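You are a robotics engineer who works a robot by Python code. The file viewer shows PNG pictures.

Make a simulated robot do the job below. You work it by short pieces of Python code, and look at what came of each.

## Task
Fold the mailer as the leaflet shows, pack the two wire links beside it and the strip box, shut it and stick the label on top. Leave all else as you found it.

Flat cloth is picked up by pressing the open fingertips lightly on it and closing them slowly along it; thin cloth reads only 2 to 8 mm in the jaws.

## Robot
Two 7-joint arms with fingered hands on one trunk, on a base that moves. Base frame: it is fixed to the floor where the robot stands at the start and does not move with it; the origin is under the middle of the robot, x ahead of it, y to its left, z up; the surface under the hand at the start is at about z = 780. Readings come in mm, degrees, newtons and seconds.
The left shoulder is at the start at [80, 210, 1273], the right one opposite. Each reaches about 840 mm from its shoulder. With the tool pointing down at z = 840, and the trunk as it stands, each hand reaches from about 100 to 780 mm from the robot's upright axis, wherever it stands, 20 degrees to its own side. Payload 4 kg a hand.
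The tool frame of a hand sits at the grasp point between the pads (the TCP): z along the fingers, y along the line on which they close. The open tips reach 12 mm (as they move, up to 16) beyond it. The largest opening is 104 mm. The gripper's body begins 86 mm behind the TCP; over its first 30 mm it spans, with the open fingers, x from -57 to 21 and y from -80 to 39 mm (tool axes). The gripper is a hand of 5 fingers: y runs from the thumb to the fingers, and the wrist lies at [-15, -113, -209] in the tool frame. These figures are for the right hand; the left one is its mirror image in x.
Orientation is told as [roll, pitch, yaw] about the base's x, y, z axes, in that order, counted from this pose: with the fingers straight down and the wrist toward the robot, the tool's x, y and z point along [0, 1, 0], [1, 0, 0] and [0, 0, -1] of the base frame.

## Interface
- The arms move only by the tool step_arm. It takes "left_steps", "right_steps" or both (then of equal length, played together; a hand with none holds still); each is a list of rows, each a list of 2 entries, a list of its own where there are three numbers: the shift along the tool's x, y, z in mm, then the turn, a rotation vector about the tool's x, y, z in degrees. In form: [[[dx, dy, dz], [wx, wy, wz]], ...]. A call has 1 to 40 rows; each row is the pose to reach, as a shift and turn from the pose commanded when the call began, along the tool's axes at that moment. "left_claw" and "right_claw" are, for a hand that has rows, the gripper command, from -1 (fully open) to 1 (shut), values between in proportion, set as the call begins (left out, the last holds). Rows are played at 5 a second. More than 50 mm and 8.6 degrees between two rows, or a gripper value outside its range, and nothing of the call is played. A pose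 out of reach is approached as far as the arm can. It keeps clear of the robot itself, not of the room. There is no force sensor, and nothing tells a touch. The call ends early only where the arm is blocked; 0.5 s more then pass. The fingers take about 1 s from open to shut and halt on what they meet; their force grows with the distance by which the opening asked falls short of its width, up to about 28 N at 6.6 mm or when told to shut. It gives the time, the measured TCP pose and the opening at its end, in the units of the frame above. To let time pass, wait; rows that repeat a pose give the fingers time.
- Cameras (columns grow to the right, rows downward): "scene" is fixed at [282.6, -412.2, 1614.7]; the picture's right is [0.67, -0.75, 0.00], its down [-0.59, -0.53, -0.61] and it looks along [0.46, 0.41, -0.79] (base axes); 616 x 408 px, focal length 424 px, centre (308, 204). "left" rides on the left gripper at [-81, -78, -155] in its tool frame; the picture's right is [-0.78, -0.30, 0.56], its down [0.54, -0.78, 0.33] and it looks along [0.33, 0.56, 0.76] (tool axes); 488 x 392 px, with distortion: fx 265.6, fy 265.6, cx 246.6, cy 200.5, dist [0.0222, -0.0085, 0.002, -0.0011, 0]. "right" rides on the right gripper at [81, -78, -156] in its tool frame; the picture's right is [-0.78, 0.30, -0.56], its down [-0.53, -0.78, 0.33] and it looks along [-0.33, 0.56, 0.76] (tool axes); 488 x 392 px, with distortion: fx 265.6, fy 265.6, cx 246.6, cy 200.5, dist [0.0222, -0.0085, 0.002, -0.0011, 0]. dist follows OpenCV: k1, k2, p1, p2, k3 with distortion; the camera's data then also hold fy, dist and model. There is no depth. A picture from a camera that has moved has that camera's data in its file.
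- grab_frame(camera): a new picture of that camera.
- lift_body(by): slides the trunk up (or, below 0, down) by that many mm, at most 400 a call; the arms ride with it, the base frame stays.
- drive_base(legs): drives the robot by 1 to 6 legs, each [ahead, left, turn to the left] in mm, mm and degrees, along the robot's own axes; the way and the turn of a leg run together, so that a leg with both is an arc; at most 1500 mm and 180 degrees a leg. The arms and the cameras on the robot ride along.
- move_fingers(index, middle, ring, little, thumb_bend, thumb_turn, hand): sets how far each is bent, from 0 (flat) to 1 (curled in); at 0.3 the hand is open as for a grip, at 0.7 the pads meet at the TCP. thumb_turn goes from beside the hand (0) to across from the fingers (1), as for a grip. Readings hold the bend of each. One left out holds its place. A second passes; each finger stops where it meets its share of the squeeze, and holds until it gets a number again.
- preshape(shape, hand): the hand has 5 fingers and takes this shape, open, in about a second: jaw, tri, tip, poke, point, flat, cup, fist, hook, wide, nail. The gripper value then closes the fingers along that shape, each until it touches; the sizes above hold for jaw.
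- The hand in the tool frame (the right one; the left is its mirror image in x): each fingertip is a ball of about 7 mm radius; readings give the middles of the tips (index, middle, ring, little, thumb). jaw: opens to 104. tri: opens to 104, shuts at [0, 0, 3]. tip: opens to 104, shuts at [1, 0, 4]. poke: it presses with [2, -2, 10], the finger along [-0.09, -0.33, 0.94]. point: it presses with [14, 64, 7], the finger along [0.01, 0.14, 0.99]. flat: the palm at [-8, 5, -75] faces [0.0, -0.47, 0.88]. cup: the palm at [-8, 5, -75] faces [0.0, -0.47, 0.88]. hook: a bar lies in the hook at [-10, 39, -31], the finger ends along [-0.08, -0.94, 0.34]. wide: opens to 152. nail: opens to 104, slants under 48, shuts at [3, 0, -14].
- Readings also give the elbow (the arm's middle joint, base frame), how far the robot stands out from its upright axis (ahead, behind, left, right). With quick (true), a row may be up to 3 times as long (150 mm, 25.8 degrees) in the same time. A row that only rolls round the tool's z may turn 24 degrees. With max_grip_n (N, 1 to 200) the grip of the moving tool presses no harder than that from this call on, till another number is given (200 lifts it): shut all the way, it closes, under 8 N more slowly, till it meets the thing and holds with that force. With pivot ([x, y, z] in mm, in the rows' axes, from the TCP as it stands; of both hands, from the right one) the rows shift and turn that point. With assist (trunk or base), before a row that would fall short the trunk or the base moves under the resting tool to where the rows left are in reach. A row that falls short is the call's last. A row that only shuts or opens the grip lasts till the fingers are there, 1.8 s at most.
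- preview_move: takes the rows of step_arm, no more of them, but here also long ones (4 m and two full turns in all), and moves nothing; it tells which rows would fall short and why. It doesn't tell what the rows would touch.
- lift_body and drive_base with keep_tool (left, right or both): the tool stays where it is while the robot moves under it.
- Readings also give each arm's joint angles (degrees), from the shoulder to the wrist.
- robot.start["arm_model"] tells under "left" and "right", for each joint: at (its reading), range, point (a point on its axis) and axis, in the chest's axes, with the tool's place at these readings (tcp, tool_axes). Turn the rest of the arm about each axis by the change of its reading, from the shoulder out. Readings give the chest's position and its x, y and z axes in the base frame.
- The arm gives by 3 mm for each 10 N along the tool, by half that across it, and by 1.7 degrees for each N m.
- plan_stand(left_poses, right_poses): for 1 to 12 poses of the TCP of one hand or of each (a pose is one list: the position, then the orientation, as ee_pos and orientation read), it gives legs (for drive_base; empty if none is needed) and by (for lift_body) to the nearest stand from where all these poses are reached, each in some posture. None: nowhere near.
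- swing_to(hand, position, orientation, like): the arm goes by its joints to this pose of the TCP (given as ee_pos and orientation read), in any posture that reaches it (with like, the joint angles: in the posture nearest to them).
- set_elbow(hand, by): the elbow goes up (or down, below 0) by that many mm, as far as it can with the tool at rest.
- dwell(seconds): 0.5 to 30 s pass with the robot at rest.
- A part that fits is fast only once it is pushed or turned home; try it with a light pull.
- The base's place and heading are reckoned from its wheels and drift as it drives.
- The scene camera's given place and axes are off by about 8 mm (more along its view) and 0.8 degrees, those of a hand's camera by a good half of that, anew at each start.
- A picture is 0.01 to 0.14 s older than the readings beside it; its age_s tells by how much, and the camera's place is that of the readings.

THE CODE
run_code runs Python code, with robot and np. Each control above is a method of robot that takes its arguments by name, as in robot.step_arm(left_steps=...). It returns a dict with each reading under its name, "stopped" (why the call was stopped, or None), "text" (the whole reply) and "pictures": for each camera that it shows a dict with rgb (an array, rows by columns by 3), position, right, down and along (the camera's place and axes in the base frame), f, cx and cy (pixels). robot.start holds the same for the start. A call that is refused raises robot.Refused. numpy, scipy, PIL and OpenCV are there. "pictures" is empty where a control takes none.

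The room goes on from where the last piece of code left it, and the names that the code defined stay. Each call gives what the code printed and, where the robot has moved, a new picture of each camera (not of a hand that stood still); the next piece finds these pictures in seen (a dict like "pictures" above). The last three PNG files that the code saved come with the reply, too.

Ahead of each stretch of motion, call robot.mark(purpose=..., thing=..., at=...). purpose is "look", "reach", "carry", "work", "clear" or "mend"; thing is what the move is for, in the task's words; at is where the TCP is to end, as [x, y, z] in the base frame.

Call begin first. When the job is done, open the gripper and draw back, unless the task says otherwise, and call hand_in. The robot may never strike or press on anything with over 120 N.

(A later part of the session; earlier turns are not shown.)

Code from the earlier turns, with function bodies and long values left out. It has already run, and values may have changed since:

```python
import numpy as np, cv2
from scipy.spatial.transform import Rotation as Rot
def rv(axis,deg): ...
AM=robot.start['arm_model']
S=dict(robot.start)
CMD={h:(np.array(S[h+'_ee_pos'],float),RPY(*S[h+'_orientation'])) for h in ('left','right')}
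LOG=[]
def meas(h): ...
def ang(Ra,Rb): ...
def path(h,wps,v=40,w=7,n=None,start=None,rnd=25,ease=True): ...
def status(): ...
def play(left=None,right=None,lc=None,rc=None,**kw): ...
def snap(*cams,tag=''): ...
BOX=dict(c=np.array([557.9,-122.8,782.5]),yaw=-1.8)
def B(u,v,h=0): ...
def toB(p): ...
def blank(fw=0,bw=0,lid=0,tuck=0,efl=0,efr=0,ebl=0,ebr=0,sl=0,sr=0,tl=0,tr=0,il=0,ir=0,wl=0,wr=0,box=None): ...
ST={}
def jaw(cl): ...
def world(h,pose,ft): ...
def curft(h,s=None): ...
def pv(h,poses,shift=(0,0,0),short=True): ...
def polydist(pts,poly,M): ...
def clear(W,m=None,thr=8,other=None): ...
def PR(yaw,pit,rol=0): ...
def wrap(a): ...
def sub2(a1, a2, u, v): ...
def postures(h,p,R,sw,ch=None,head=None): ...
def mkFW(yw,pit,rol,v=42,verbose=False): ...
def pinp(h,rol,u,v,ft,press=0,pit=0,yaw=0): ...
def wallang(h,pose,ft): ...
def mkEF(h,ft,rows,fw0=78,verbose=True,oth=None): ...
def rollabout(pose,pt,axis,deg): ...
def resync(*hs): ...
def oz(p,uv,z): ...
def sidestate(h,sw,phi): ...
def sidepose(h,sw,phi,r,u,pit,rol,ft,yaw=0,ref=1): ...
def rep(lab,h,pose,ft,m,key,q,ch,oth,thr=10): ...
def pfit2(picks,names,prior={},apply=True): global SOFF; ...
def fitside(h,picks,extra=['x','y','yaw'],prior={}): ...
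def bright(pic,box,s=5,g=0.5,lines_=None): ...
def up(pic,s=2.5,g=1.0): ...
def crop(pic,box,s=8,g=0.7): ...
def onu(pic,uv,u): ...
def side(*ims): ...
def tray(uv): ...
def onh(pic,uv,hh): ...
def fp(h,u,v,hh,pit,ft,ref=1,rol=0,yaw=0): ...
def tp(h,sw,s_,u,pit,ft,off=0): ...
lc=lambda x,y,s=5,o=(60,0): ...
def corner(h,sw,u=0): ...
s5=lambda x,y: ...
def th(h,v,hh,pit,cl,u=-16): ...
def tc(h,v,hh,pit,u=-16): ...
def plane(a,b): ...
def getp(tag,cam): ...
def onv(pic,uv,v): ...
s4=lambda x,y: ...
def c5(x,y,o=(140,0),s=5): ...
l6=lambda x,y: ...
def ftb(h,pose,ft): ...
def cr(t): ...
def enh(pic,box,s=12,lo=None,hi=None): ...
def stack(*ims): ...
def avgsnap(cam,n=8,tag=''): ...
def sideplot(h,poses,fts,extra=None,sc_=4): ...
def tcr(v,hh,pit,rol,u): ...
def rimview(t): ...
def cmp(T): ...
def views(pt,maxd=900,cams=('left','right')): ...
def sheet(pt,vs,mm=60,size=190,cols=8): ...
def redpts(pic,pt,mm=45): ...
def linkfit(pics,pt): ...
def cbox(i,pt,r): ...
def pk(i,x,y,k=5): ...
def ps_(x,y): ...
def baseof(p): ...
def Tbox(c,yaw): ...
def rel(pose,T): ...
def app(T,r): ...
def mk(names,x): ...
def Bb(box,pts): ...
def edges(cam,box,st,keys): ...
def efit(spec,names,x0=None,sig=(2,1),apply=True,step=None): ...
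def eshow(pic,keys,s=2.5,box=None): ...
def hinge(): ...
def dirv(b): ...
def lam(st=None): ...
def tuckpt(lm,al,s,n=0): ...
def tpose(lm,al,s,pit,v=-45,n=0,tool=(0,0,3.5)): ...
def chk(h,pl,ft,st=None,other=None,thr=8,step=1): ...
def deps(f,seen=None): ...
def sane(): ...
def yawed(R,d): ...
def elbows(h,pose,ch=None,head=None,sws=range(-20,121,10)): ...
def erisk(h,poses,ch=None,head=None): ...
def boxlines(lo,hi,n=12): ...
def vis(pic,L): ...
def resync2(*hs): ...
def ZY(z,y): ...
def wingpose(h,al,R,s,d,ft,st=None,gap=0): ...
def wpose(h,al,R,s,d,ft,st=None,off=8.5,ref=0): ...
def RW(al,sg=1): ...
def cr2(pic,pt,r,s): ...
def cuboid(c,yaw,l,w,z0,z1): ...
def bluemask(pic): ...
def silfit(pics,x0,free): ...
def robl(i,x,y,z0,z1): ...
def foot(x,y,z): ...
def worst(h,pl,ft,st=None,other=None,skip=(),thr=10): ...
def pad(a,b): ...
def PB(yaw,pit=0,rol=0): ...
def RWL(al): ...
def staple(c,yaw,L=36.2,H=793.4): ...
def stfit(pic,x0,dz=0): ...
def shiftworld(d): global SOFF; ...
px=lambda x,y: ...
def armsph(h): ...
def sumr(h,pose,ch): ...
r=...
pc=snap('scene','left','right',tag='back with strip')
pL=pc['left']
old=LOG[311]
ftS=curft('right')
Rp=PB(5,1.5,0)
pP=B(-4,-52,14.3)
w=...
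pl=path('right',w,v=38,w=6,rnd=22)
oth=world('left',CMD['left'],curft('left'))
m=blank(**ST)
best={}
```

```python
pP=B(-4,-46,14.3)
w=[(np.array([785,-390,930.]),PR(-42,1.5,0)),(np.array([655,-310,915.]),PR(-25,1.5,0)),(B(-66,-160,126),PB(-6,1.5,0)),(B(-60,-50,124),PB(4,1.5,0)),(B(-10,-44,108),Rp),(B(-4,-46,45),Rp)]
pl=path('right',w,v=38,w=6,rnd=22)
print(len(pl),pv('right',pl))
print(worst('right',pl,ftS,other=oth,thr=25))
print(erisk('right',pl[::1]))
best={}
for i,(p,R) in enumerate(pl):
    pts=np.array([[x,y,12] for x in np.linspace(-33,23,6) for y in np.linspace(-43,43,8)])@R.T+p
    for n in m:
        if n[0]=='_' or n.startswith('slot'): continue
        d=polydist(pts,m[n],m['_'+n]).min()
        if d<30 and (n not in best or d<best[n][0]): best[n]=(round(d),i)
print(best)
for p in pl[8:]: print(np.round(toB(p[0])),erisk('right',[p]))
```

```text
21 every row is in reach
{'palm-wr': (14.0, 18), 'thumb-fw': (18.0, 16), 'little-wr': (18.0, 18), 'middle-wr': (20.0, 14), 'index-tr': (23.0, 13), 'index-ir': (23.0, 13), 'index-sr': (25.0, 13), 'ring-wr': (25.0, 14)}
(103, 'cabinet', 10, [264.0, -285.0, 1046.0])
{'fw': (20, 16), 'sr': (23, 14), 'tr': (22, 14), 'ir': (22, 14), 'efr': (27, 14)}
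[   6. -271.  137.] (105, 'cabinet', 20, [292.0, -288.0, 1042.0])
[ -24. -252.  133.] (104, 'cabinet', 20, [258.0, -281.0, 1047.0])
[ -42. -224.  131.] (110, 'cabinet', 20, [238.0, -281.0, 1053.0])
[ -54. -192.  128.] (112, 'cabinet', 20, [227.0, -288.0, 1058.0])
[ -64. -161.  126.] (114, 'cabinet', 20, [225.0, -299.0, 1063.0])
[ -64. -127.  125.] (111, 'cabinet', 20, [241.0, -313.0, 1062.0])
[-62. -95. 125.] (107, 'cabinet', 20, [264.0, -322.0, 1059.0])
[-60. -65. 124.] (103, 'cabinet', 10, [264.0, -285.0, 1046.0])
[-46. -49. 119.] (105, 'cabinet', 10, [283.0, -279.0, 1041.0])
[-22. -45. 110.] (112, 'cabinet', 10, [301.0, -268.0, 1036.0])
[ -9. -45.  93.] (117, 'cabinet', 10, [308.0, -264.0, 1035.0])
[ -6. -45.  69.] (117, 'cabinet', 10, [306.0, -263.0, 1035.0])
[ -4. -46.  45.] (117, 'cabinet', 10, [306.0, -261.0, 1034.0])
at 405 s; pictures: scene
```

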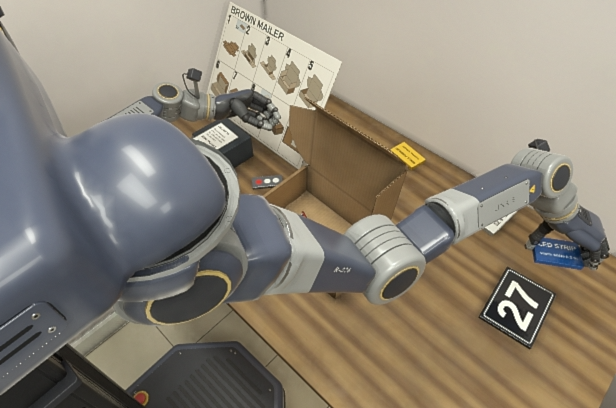

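```python
robot.mark(purpose='carry',thing='LED STRIP box',at=np.round(pP,1).tolist())
ok=play(right=pl)
status(); print(S['right_fingertips'])
pc=snap('scene','left','right',tag='strip in')
eshow(pc['right'],['lid','inL','inB','inR','inF','rimL','rimR','wr'],2.5,None).save('a.png')
```

```text
left [787.  164.4 956.8] [-67.4  -0.4  15.1] err [-0.2  1.  -0.2] dang [-0.2 -0.  -0. ] gap 20.3 q [-104.7, -13.8, 113.1, 78.2, 84.2, -46.3, -6.0] elb [327.6, 276.3, 1037.9]
right [ 692.1 -108.6  827.5] [-0.1 -1.4  1.7] err [-1.5 -0.9 -0. ] dang [-0.1  0.1 -0.3] gap 85.5 q [9.7, -4.9, -26.2, 90.8, -14.2, -49.4, 19.6] elb [282.4, -211.8, 1034.0]
t 409.9 chest [251.7, -0.4, 1329.5] [246.9, -2.1, 0.1]
[[5.7, 48.7, 6.4], [-10.5, 45.5, 5.2], [-27.4, 45.9, 0.1], [-41.7, 46.0, -14.5], [0.4, -48.8, 2.1]]
at 410 s; pictures: scene, right, a.png
```

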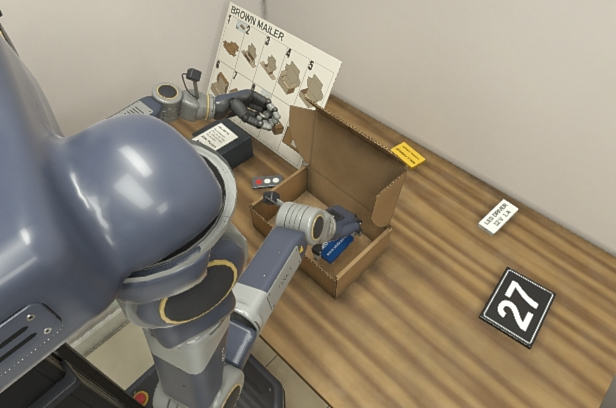

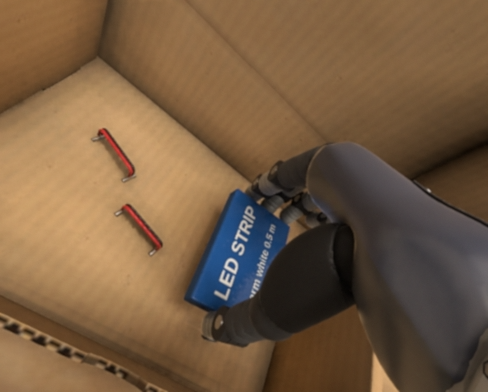

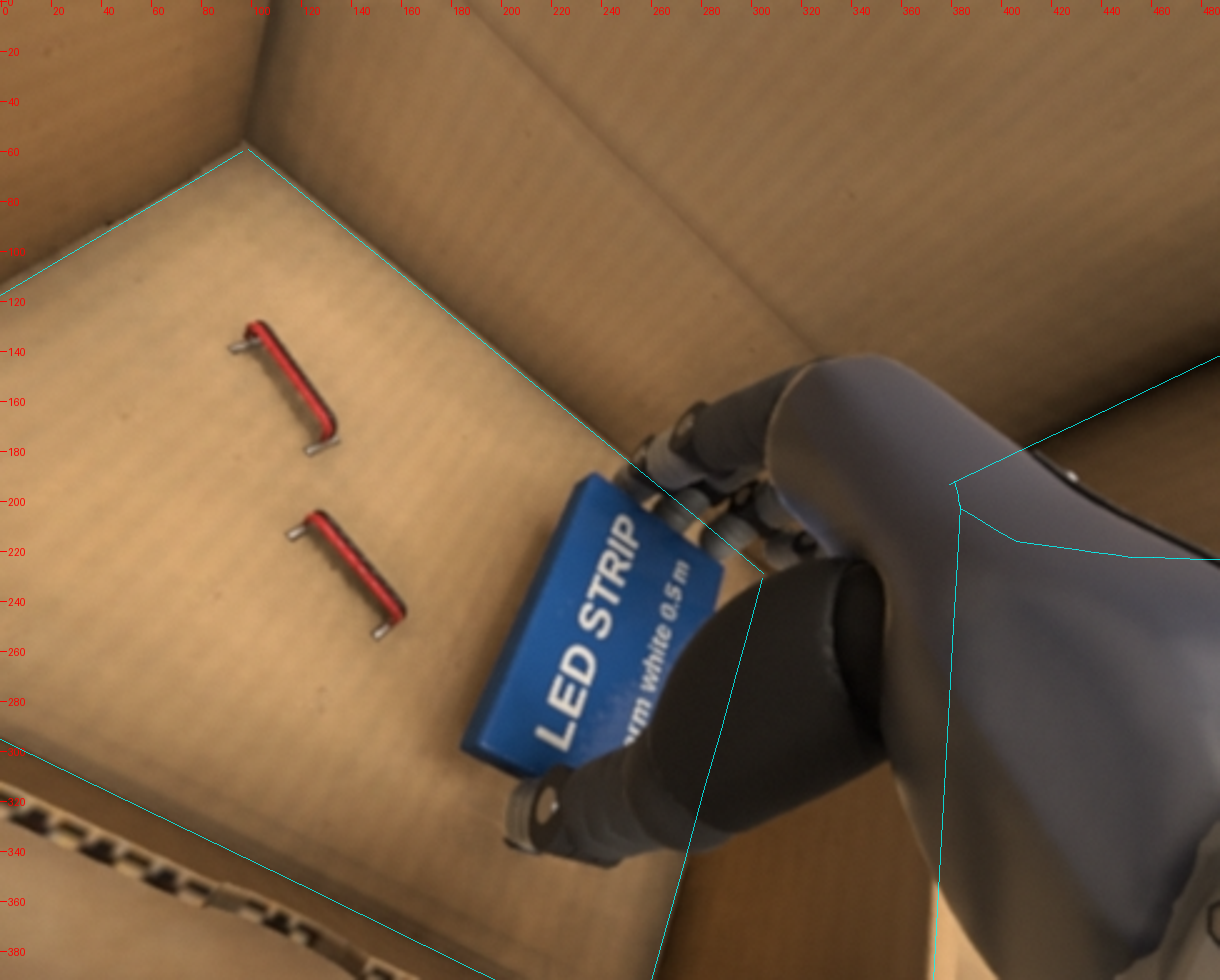

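```python
pl=path('right',[(B(-4,-46,14.3),Rp)],v=12)
ok=play(right=pl)
status()
if ok:
    robot.mark(purpose='clear',thing='LED STRIP box',at=np.round(B(-4,-46,14.3),1).tolist())
    ok=play(right=[CMD['right']]*2,rc=-1,max_grip_n=200)
    print(S['right_fingertips'],S['right_bend']); status()
pc=snap('scene','left','right',tag='strip released')
print(ftb('right',meas('right'),curft('right')))
```

```text
left [787.  164.5 956.9] [-67.3  -0.4  15.1] err [-0.2  1.1 -0.1] dang [-0.1 -0.  -0. ] gap 20.3 q [-104.7, -13.8, 113.1, 78.2, 84.2, -46.3, -6.0] elb [327.6, 276.3, 1037.9]
right [ 691.7 -106.3  795.9] [-0.1 -1.4  1.7] err [-1.9  1.4 -0.9] dang [-0.1  0.1 -0.3] gap 87.7 q [9.5, -4.5, -26.2, 84.7, -15.5, -43.9, 21.8] elb [287.9, -213.5, 1034.5]
t 411.1 chest [251.7, -0.4, 1329.5] [246.9, -2.1, 0.1]
[[6.8, 54.9, 4.0], [-10.7, 59.0, 4.1], [-27.6, 59.1, 0.1], [-43.0, 57.2, -19.1], [0.0, -59.1, 1.9]] [0.32, 0.3, 0.3, 0.3, 0.33, 0.97]
left [787.  164.5 956.9] [-67.4  -0.4  15.1] err [-0.2  1.1 -0.1] dang [-0.2 -0.  -0. ] gap 20.3 q [-104.7, -13.8, 113.1, 78.2, 84.2, -46.3, -6.0] elb [327.6, 276.3, 1037.9]
right [ 691.7 -106.2  796.3] [-0.1 -1.4  1.7] err [-1.9  1.5 -0.5] dang [-0.1  0.1 -0.3] gap 98.0 q [9.5, -4.5, -26.2, 84.7, -15.5, -43.9, 21.8] elb [287.9, -213.5, 1034.5]
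t 412.5 chest [251.6, -0.4, 1329.5] [246.9, -2.1, 0.1]
[[ 48.3 -33.3  11.1]
 [ 53.8 -50.4  11.2]
 [ 55.2 -67.2  15.2]
 [ 54.1 -82.7  34.4]
 [-64.8 -49.4  10.5]]
at 415 s; pictures: scene, right
```

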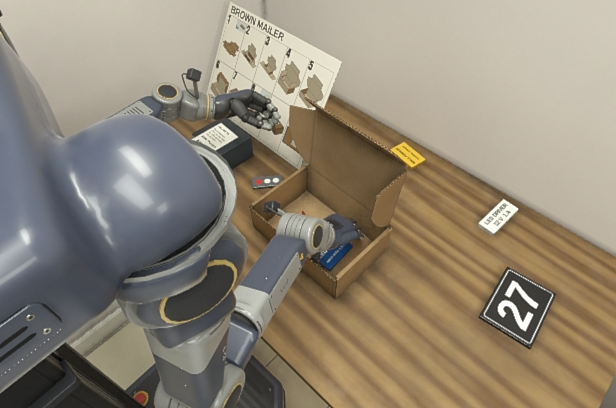

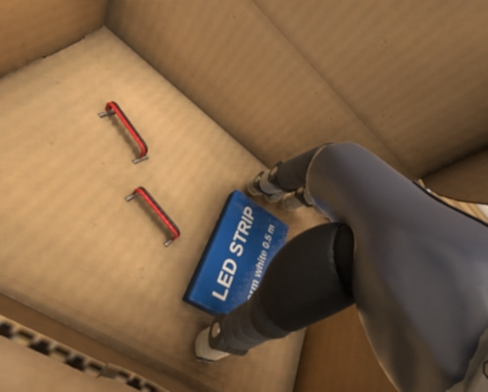

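```python
ftW=jaw(0)
pinR=(CMD['right'][0]+np.array([0,0,-11.5]),CMD['right'][1])
othR=world('right',meas('right'),curft('right'))
def wl_(al,off=8.5,s=64,d=None): return wpose('left',al,RWL(al),s,52+4*al/143 if d is None else d,ftW,ST,off)[0]
g0L=wl_(0,20)
app=path('left',[(g0L[0]+np.array([3,30,12]),g0L[1]),g0L],v=22)
arc=[wl_(0,12)]+[wl_(a) for a in np.linspace(0,143,15)[1:]]
print(pv('left',app+arc))
print('app',worst('left',app,ftW,other=othR,thr=20))
for a,p in zip(np.linspace(0,143,15),arc):
    print(round(a),np.round(toB(p[0])),clear(world('left',p,ftW),blank(**dict(ST,wl=a)),12,othR),sumr('left',p,S['chest position']))
for p in LOG:
    if p['tag'] in('at wr','wr90','wr138','wr rest') and p['cam']=='right': print(p['tag'],p['S']['right_ee_pos'],p['S']['right_orientation'])
```

```text
left hand would fall short: row 4 (row 4: joint 1 at its end (1 is at the shoulder); short by 10.0 mm and 0.0 degrees; another posture of the arm reaches the last pose; with assist the robot looks for a place from which the rows are in reach)
app {'index-wl': (8.0, 3), 'middle-wl': (12.0, 2), 'ring-wl': (14.0, 3)}
0 [ 80. 168. 146.] index-wl 3, middle-wl 4, ring-wl 8 {'+': (-40, 120, 16), '-': (10, 60, 6)}
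10 [ 67. 169. 147.] index-wl 0, middle-wl 1, ring-wl 7 {'+': (-40, 120, 16), '-': (-20, 70, 9)}
20 [ 58. 168. 148.] index-wl 0, middle-wl 2, ring-wl 9 {'+': (-40, 110, 11), '-': (-30, 70, 10)}
31 [ 49. 165. 149.] index-wl 0, middle-wl 3, ring-wl 11 {'+': (-40, 110, 10), '-': (-40, 70, 11)}
41 [ 40. 160. 150.] index-wl 0, middle-wl 4 {'+': (-40, 110, 10), '-': (-40, 70, 11)}
51 [ 32. 154. 151.] index-wl 0, middle-wl 5 {'+': (-40, 110, 10), '-': (-40, 70, 12)}
61 [ 26. 147. 151.] index-wl 0, middle-wl 5 {'+': (-40, 100, 6), '-': (-40, 70, 11)}
72 [ 20. 138. 152.] index-wl 0, middle-wl 6 {'+': (-40, 100, 7), '-': (-40, 70, 12)}
82 [ 17. 129. 152.] index-wl 0, middle-wl 6 {'-': (-40, 70, 12), '+': (50, 100, 6)}
92 [ 14. 119. 152.] index-wl 0, middle-wl 6 {'-': (-40, 70, 12), '+': (40, 100, 7)}
102 [ 14. 109. 152.] index-wl -0, middle-wl 5 {'-': (-40, 60, 9), '+': (40, 100, 6)}
112 [ 15.  98. 152.] index-wl -0, middle-wl 5 {'-': (-40, 20, 7), '+': (70, 100, 4)}
123 [ 18.  88. 151.] index-wl 0, middle-wl 5 {'-': (-40, 10, 6), '+': (70, 100, 4)}
133 [ 23.  79. 150.] index-wl -0, middle-wl 4, ring-wl 12 {'-': (-40, 10, 6), '+': (70, 100, 4)}
143 [ 29.  71. 150.] index-wl 0, middle-wl 3, ring-wl 10 {'-': (-40, 0, 5), '+': (70, 100, 4)}
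at wr [777.1, -233.9, 927.8] [67.2, -0.8, -21.2]
wr90 [703.7, -186.5, 927.9] [68.0, -3.2, -28.7]
wr138 [712.8, -137.2, 925.1] [68.9, -4.9, -31.6]
wr rest [713.4, -201.4, 932.3] [68.0, -2.9, -26.5]
at 417 s; pictures: scene
```

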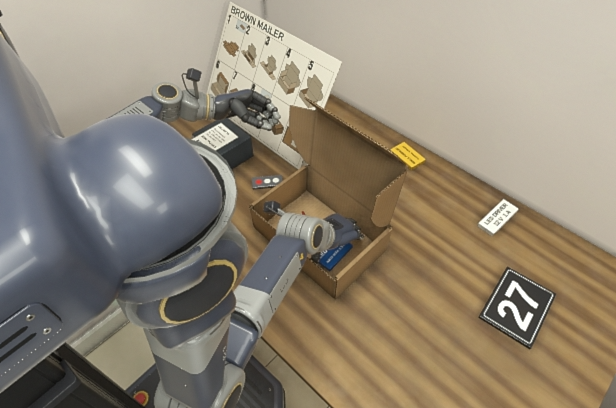

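```python
def fkq(h,q,ch=None,head=None):
    ch=np.array(S['chest position'] if ch is None else ch,float);head=S['robot x, y, heading'][2] if head is None else head
    m=AM[h];R=np.eye(3);t=np.zeros(3);pts=[]
    for a,p,q0,qq in zip(m['axis'],m['point'],m['at'],q):
        p=np.array(p,float);pts.append(R@p+t)
        Ri=rv(np.array(a)/np.linalg.norm(a),qq-q0)
        t=R@(p-Ri@p)+t;R=R@Ri
    Rc=rv([0,0,1],head)
    return Rc@(R@np.array(m['tcp'])+t)+ch,Rc@R@np.array(m['tool_axes']).T,np.array(pts)@Rc.T+ch
from scipy.optimize import least_squares
def ikq(h,pose,q0,ch=None,head=None,fix=None,w=1e-3):
    def f(q):
        p,R,_=fkq(h,q,ch,head)
        e=np.r_[p-pose[0],np.degrees(Rot.from_matrix(R@pose[1].T).as_rotvec())*3,w*(q-np.array(q0))]
        if fix: e=np.r_[e,[10*(q[i]-v) for i,v in fix.items()]]
        return e
    r_=least_squares(f,np.array(q0,float));return r_.x,np.linalg.norm(r_.fun[:6])
qL=np.array(S['left_joint angles']);p_,R_,P_=fkq('left',qL);print(np.round(p_-meas('left')[0],1),round(ang(R_,meas('left')[1]),2),np.round(P_))
for sh in (20,30,40,50,70):
    pre=path('left',[(CMD['left'][0],CMD['left'][1])],n=1)
    print(sh,pv('left',[(CMD['left'][0]+np.array([sh*(1-t),0,0]),CMD['left'][1]) for t in (.5,1)]+app+arc,shift=(sh,0,0)))
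g1=(g0L[0]+np.array([3,30,12]),g0L[1])
for tgt,nm in ((CMD['left'],'same'),(g1,'g1')):
  for q1 in (-40,-20,0,20,40,60):
    q,e=ikq('left',tgt,[q1,12,-q1+15,77,71,-57,-9],fix={0:q1})
    T=np.array([fkq('left',qL+(q-qL)*t)[0] for t in np.linspace(0,1,21)])
    d=T-(T[0]+(T[-1]-T[0])*np.linspace(0,1,21)[:,None])
    print(nm,np.round(q).astype(int).tolist(),round(e,1),'dev',np.round(d.min(0)),np.round(d.max(0)))
```

```text
[-1.2  0.4  1.9] 0.21 [[ 328.  211. 1400.]
 [ 329.  211. 1330.]
 [ 334.  231. 1242.]
 [ 327.  277. 1036.]
 [ 424.  290. 1046.]
 [ 624.  327. 1024.]
 [ 678.  288. 1003.]]
20 every row is in reach
30 every row is in reach
40 every row is in reach
50 every row is in reach
70 every row is in reach
same [-40, 27, 90, 78, 47, -77, -22] 0.4 dev [-48. -22. -54.] [0. 2. 0.]
same [-20, 10, 49, 78, 65, -63, -12] 0.0 dev [-45. -24. -48.] [0. 1. 0.]
same [0, 8, 24, 78, 69, -59, -10] 0.0 dev [-49. -32. -50.] [0. 1. 0.]
same [20, 7, 1, 78, 72, -57, -9] 0.0 dev [-52. -41. -52.] [0. 0. 0.]
same [40, 8, -22, 78, 74, -55, -8] 0.0 dev [-54. -53. -53.] [0. 0. 0.]
same [60, 10, -46, 78, 78, -51, -7] 0.0 dev [-53. -69. -51.] [ 4.  0. 10.]
g1 [-40, 17, 73, 74, 59, -63, -17] 0.0 dev [-47. -18. -51.] [0. 2. 0.]
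g1 [-20, 10, 42, 74, 68, -55, -13] 0.0 dev [-48. -23. -51.] [0. 1. 0.]
g1 [0, 8, 18, 74, 71, -52, -11] 0.0 dev [-52. -32. -53.] [0. 1. 0.]
g1 [20, 8, -6, 74, 74, -50, -10] 0.0 dev [-55. -44. -55.] [0. 0. 0.]
g1 [40, 9, -29, 74, 78, -47, -9] 0.0 dev [-56. -58. -54.] [0. 0. 1.]
g1 [60, 12, -56, 74, 83, -42, -8] 0.0 dev [-53. -80. -49.] [ 7.  0. 18.]
at 421 s; pictures: scene
```

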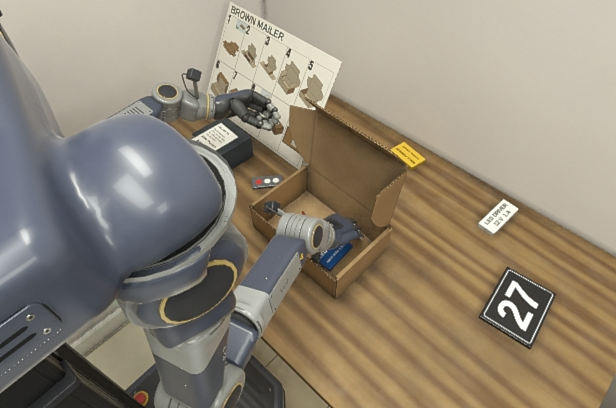

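```python
def RWL2(al,dz,du=0):
    k_=min(al,140)/140
    return ZY((0.28+du*(1-k_)+0.22*k_,-0.85,-0.38-dz*max(0,1-k_*1.5)),(1,0.3,0))
for dz,du in ((0.15,0),(0.25,0),(0.15,0.06),(0.25,0.06),(0.35,0.06)):
    def wl_(al,off=8.5,s=64,d=None): return wpose('left',al,RWL2(al,dz,du),s,52+4*al/143 if d is None else d,ftW,ST,off)[0]
    g0L=wl_(0,18)
    app=path('left',[(g0L[0]+np.array([2,30,12]),g0L[1]),g0L],v=22,w=4)
    arc=[wl_(0,11)]+[wl_(a) for a in np.linspace(0,143,15)[1:]]
    print(dz,du,len(app),pv('left',app+arc)[:150])
    print('  app',worst('left',app,ftW,other=othR,thr=20))
    print('  ',[clear(world('left',p,ftW),blank(**dict(ST,wl=a)),6,othR) for a,p in list(zip(np.linspace(0,143,15),arc))[::3]])
```

```text
0.15 0 5 every row is in reach
  app {'index-wl': (4.0, 4), 'middle-wl': (9.0, 3), 'ring-wl': (12.0, 4)}
   ['index-wl 1, middle-wl 2', 'index-wl 0, middle-wl 3', 'index-wl 0, middle-wl 6', 'index-wl 0, middle-wl 6', 'index-wl 0, middle-wl 5']
0.25 0 6 left hand would fall short: row 6 (row 6: joint 1 at its end (1 is at the shoulder); short by 7.0 mm and 0.0 degrees; another posture of the arm reach
  app {'index-wl': (3.0, 5), 'middle-wl': (9.0, 4), 'ring-wl': (12.0, 5), 'palm-wl': (17.0, 5)}
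   ['index-wl -1, middle-wl 2', 'index-wl 0, middle-wl 4', 'index-wl 0, middle-wl 6', 'index-wl -0, middle-wl 6', 'index-wl 0, middle-wl 5']
0.15 0.06 5 every row is in reach
  app {'index-wl': (3.0, 4), 'middle-wl': (9.0, 3), 'ring-wl': (12.0, 4)}
   ['index-wl -1, middle-wl 2', 'index-wl 0, middle-wl 3', 'index-wl 0, middle-wl 6', 'index-wl -0, middle-wl 6', 'index-wl 0, middle-wl 5']
0.25 0.06 6 every row is in reach
  app {'index-wl': (1.0, 5), 'middle-wl': (9.0, 4), 'ring-wl': (12.0, 5), 'palm-wl': (18.0, 5)}
   ['index-wl -2, middle-wl 2', 'index-wl 0, middle-wl 4', 'index-wl 0, middle-wl 6', 'index-wl 0, middle-wl 6', 'index-wl 0, middle-wl 5']
0.35 0.06 7 every row is in reach
  app {'index-wl': (-0.0, 6), 'middle-wl': (8.0, 6), 'ring-wl': (12.0, 6), 'palm-wl': (15.0, 6)}
   ['index-wl -3, middle-wl 1', 'index-wl 0, middle-wl 4', 'index-wl 0', 'index-wl 0, middle-wl 6', 'index-wl 0, middle-wl 5']
at 426 s; pictures: scene
```

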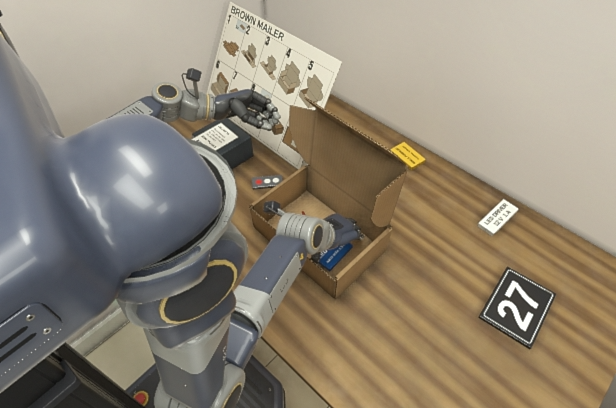

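```python
dz,du=0.15,0.04
def wl_(al,off=8.5,s=64,d=None): return wpose('left',al,RWL2(al,dz,du),s,52+4*al/143 if d is None else d,ftW,ST,off)[0]
g0L=wl_(0,18)
app=path('left',[(g0L[0]+np.array([6,30,12]),g0L[1]),g0L],v=20,w=4)
arc=[wl_(0,11)]+[wl_(a) for a in np.linspace(0,143,15)[1:]]
t_=pv('left',app+arc);print(t_,worst('left',app,ftW,other=othR,thr=20))
if 'every row is in reach' in t_:
    robot.mark(purpose='reach',thing="the mailer's left wing",at=np.round(g0L[0],1).tolist())
    ok=play(left=app,right=path('right',[pinR],n=len(app)),lc=0)
    status(); print(ftb('right',meas('right'),curft('right')))
    pc=snap('scene','left','right',tag='at wl')
    eshow(pc['left'],['wl','lid','inL','inB','rimL','tuck'],2.5,None).save('a.png')
```

```text
every row is in reach {'index-wl': (3.0, 4), 'middle-wl': (9.0, 4), 'ring-wl': (12.0, 4)}
left [794.1 101.8 927.1] [-60.   -1.6  16.4] err [-0.2  0.6 -0.6] dang [-0.3  0.  -0.2] gap 51.6 q [-106.5, -16.1, 96.4, 79.3, 73.0, -27.5, 6.0] elb [336.5, 292.2, 1041.4]
right [ 694.5 -107.4  791.8] [-0.1 -2.   1.7] err [0.9 0.3 6.5] dang [-0.1 -0.5 -0.3] gap 97.6 q [9.6, -4.3, -26.2, 83.3, -16.1, -42.3, 22.4] elb [288.3, -210.7, 1030.9]
t 430.6 chest [249.4, -0.9, 1330.5] [246.8, -2.1, 0.1]
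[[ 53.9 -35.    9.1]
 [ 56.7 -51.5   7.3]
 [ 58.  -68.3  11.3]
 [ 56.7 -83.8  30.5]
 [-62.8 -50.2   6.6]]
at 433 s; pictures: scene, right, left, a.png
```

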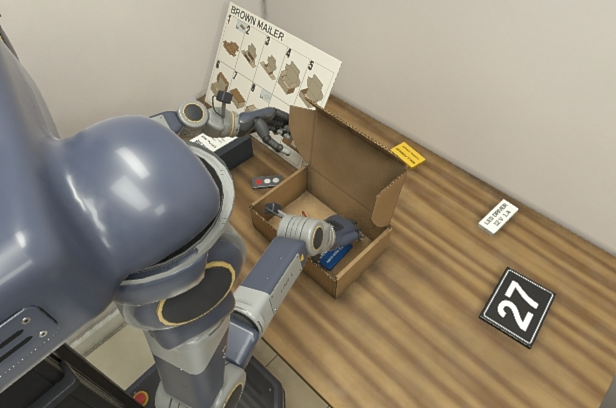

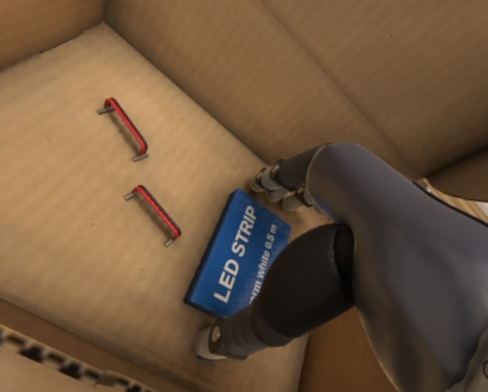

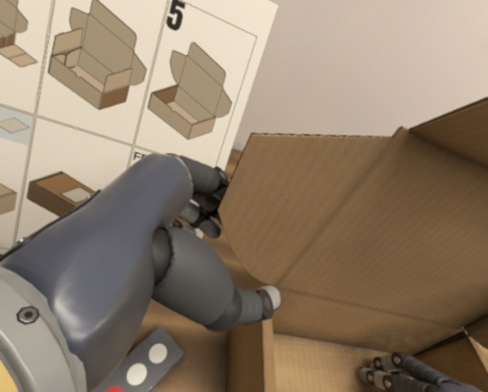

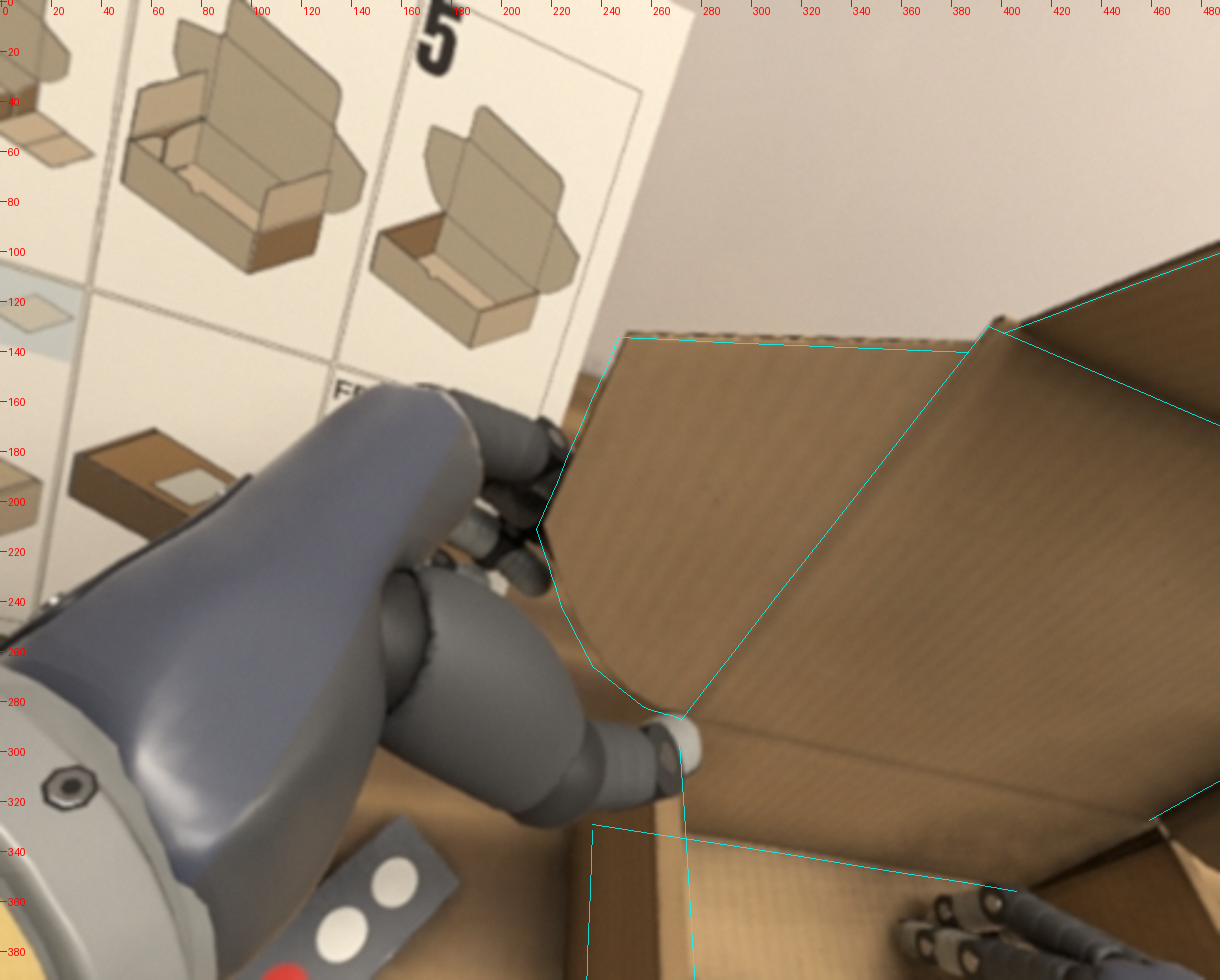

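```python
t_=pv('left',arc[:14]);print(t_)
if 'every row is in reach' in t_:
    robot.mark(purpose='work',thing="the mailer's left wing",at=np.round(arc[14][0],1).tolist())
    ok=play(left=arc[:14])
    status(); print(S['left_fingertips'])
    pc=snap('scene','left','right',tag='wl133')
    ST['wl']=128
    side(eshow(pc['left'],['wl','lid','inL','inB','rimL','tuck'],2,None),eshow(pc['scene'],['wl','lid','wr','tuck','fwtop'],4,(230,80,430,280))).save('a.png')
```

```text
every row is in reach
left [728.1  16.7 933.4] [-68.7  -4.4  25.4] err [0.8 0.9 0.5] dang [-0.   0.2  0.2] gap 50.4 q [-44.1, -12.8, 20.4, 87.6, 106.2, -1.5, -28.9] elb [262.9, 264.5, 1041.1]
right [ 695.1 -108.4  792.5] [ 0.  -1.8  1.7] err [ 1.5 -0.7  7.2] dang [ 0.  -0.3 -0.3] gap 94.3 q [9.6, -3.9, -26.2, 83.2, -15.7, -42.8, 22.3] elb [288.9, -212.0, 1032.9]
t 438.2 chest [249.3, -1.2, 1330.7] [246.8, -2.2, 0.1]
[[-7.0, 30.6, 3.6], [11.2, 33.9, 4.1], [26.7, 32.6, -0.5], [41.5, 36.2, -12.3], [-0.3, -35.3, 3.0]]
at 440 s; pictures: scene, left, a.png
```

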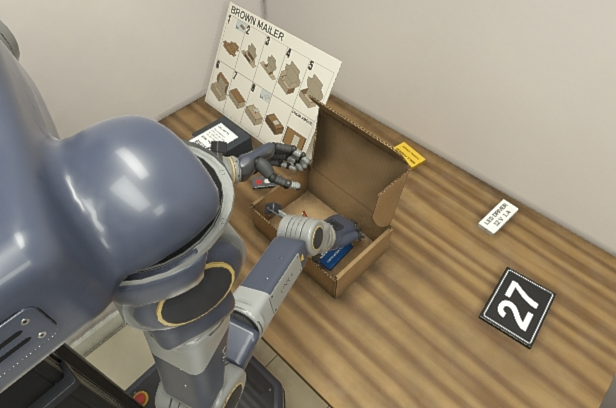

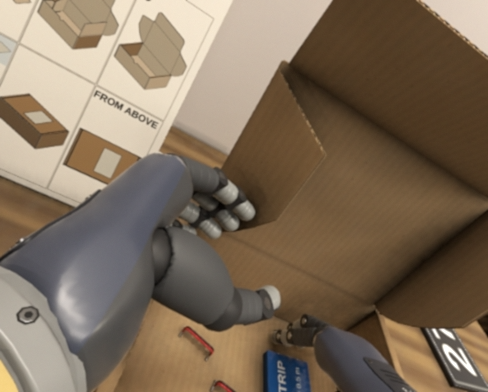

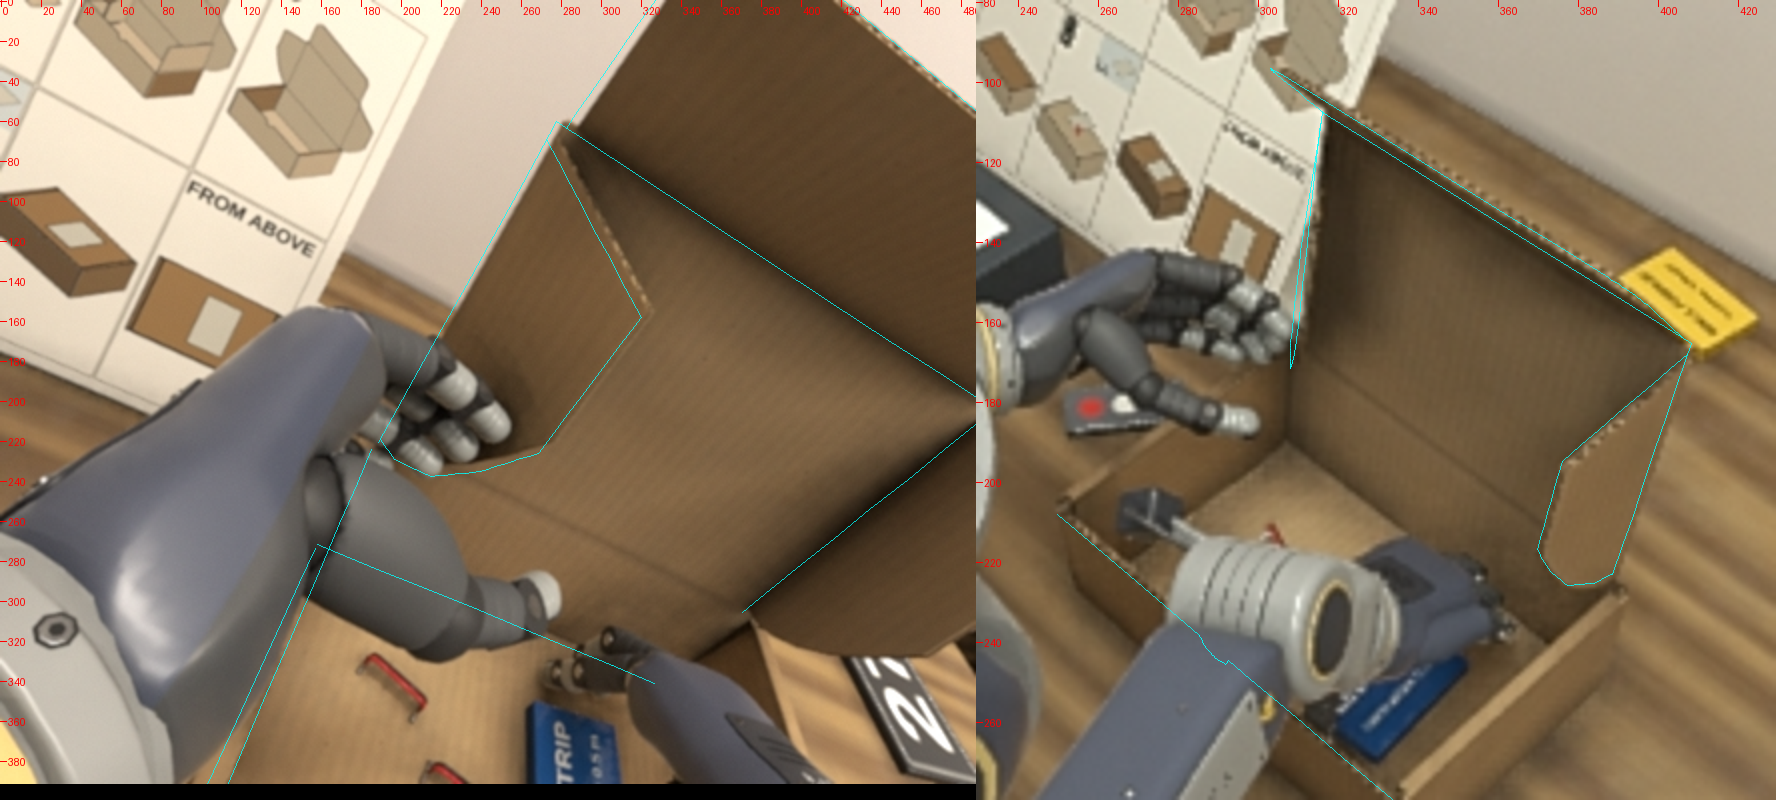

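```python
sane()
efit([(pc['left'],['wl','lid','tuck']),(pc['scene'],['wl','wr','lid','tuck','fwtop'])],['x','y','yaw','lid','wl'],apply=False)
efit([(pc['left'],['wl','lid','tuck'])],['x','y','lid','wl'],apply=False)
sv=dict(ST);svB=dict(BOX)
ST['wr']=138;ST['wl']=0
p138=[p for p in LOG if p['tag']=='wr138']
print([p['cam'] for p in p138])
efit([(p,['wr','lid','tuck']) for p in p138 if p['cam']=='right'],['x','y','lid','wr'],apply=False)
ST.update(sv);BOX.update(svB)
```

```text
[702.3 -62.8 782.5] -4.6 {'lid': np.float64(-2.3), 'wl': np.float64(129.7)} score 521.2
[701.2 -65.1 782.5] -3.0 {'lid': np.float64(-6.3), 'wl': np.float64(130.9)} score 163.9
['scene', 'left', 'right']
[697.  -63.  782.5] -3.0 {'lid': np.float64(-3.9), 'wr': np.float64(132.5)} score 134.9
at 440 s; pictures: none, as the robot has not moved
```

```python
pl=[wl_(137),wl_(137)]+[wl_(a) for a in (128,116,104,92)]+[wl_(84,14)]
t_=pv('left',pl);print(t_)
if 'every row is in reach' in t_:
    ok=play(left=pl)
    status()
    pc=snap('scene','left','right',tag='wl rest')
    ST['wl']=96
    efit([(pc['left'],['wl','lid','tuck']),(pc['scene'],['wl','wr','lid','tuck','fwtop'])],['x','y','yaw','lid','wl','wr'],apply=False)
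    efit([(pc['right'],['inL','inB','inF','inR'])],['x','y','yaw'],apply=False)
    side(eshow(pc['left'],['wl','lid','inL','inB','rimL','tuck'],2,None),eshow(pc['scene'],['wl','lid','wr','tuck','fwtop'],4,(230,80,430,280))).save('a.png')
```

```text
every row is in reach
left [724.6  69.1 932.8] [-67.5  -3.5  22.3] err [ 1.1  0.2 -1.5] dang [-0.1  0.   0.1] gap 51.9 q [-55.8, -18.6, 38.0, 89.7, 96.5, -11.1, -14.6] elb [259.9, 295.2, 1049.3]
right [ 696.7 -108.1  792.8] [ 0.  -1.9  1.8] err [ 3.1 -0.4  7.5] dang [ 0.  -0.4 -0.2] gap 95.8 q [9.6, -3.9, -26.2, 83.1, -15.7, -42.6, 22.2] elb [291.6, -211.8, 1033.3]
t 444.5 chest [249.9, 1.2, 1330.2] [246.9, -2.2, 0.1]
[702.5 -62.9 782.5] -2.8 {'lid': np.float64(-1.8), 'wl': np.float64(99.8), 'wr': np.float64(94.5)} score 517.1
[704.5 -63.2 782.5] -2.9 {} score 97.8
at 447 s; pictures: scene, left, a.png
```

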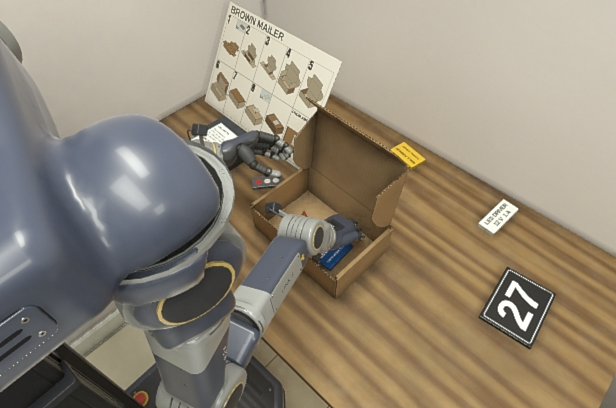

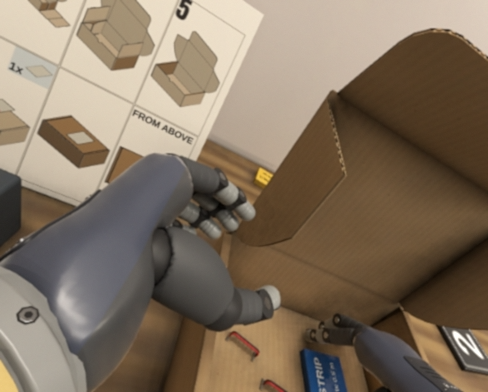

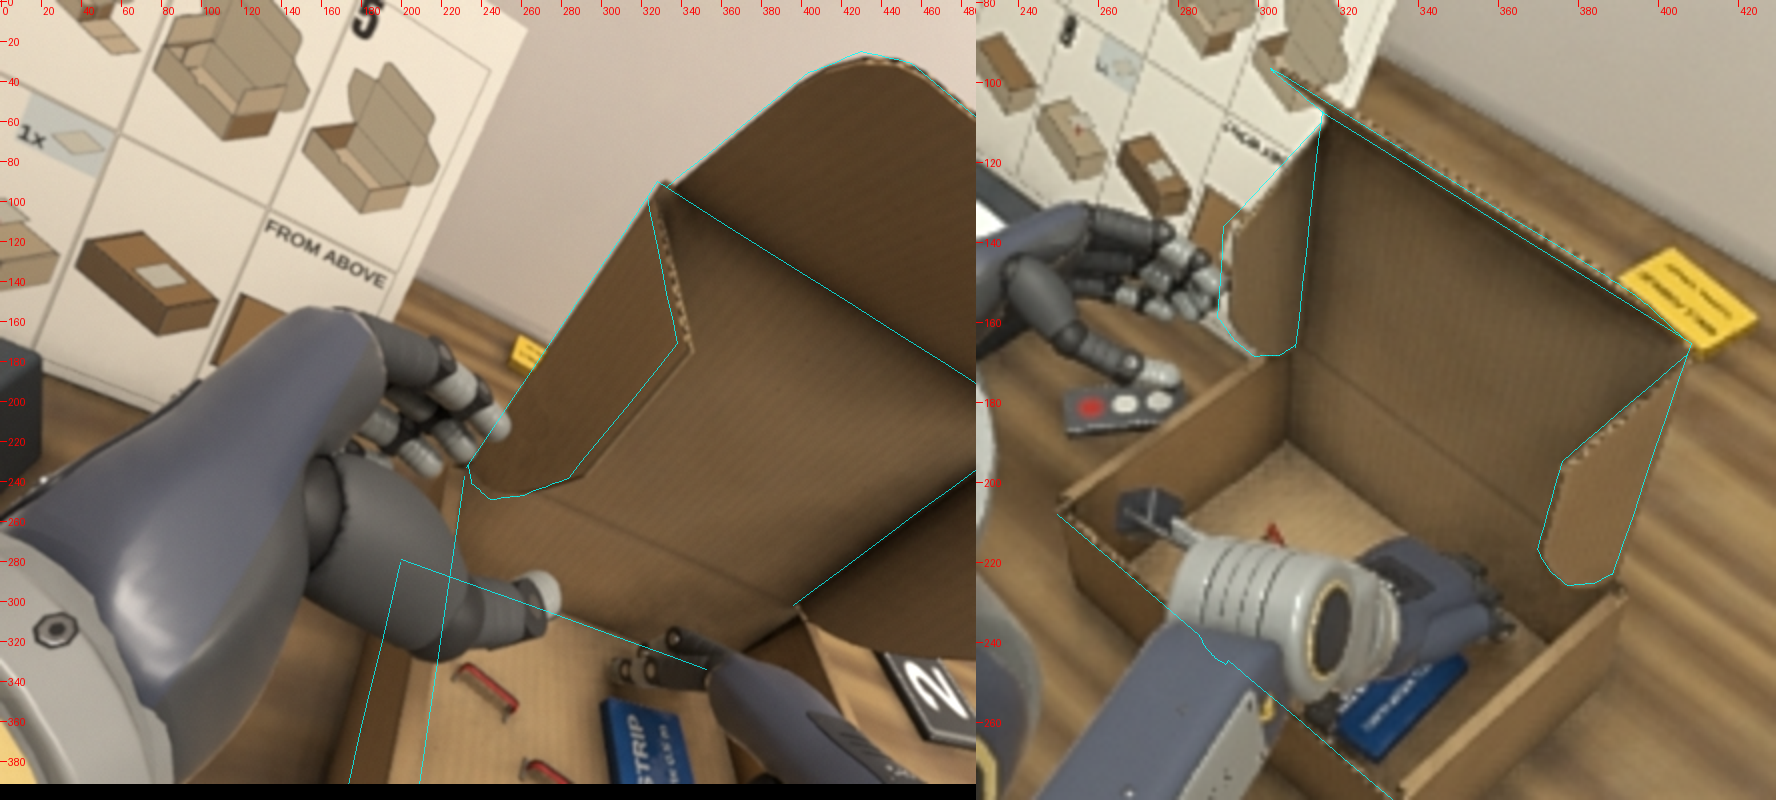

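```python
ST['wl']=100;BOX['c']=np.array([702.8,-62.8,782.5]);BOX['yaw']=-2.9;ST['lid']=-1.8
idx=[i for i,p in enumerate(LOG) if p['cam']=='scene' and p['tag'] in('wr rest','pre link2','link2 in','F3','strip in','strip released','at wl','wl rest')]
print([(i,LOG[i]['tag'],LOG[i]['S']['clock']) for i in idx])
side(*[crop(LOG[i],(355,155,420,235),6) for i in idx[-5:]]).save('a.png')
for i in idx:
    print(LOG[i]['tag'],LOG[i]['S']['clock'],end=' ');efit([(LOG[i],['wr','tuck','outR'])],['x','y','wr'],apply=False)
pa=avgsnap('left') if 'avgsnap' in globals() else None
```

```text
[(298, 'wr rest', 349.6), (301, 'pre link2', 354.4), (310, 'link2 in', 367.5), (313, 'F3', 373.1), (337, 'strip in', 409.9), (340, 'strip released', 412.5), (343, 'at wl', 430.6), (349, 'wl rest', 444.5)]
wr rest 349.6 [699.8 -59.1 782.5] -2.9 {'wr': np.float64(91.3)} score 168.5
pre link2 354.4 [697.6 -65.6 782.5] -2.9 {'wr': np.float64(99.3)} score 139.5
link2 in 367.5 [697.4 -61.8 782.5] -2.9 {'wr': np.float64(95.9)} score 142.8
F3 373.1 [700.1 -58.3 782.5] -2.9 {'wr': np.float64(89.5)} score 117.5
strip in 409.9 [698.3 -57.2 782.5] -2.9 {'wr': np.float64(89.7)} score 181.4
strip released 412.5 [698.2 -57.2 782.5] -2.9 {'wr': np.float64(89.7)} score 182.3
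at wl 430.6 [698.2 -57.2 782.5] -2.9 {'wr': np.float64(89.7)} score 182.5
wl rest 444.5 [700.3 -65.5 782.5] -2.9 {'wr': np.float64(96.5)} score 182.0
at 452 s; pictures: a.png
```

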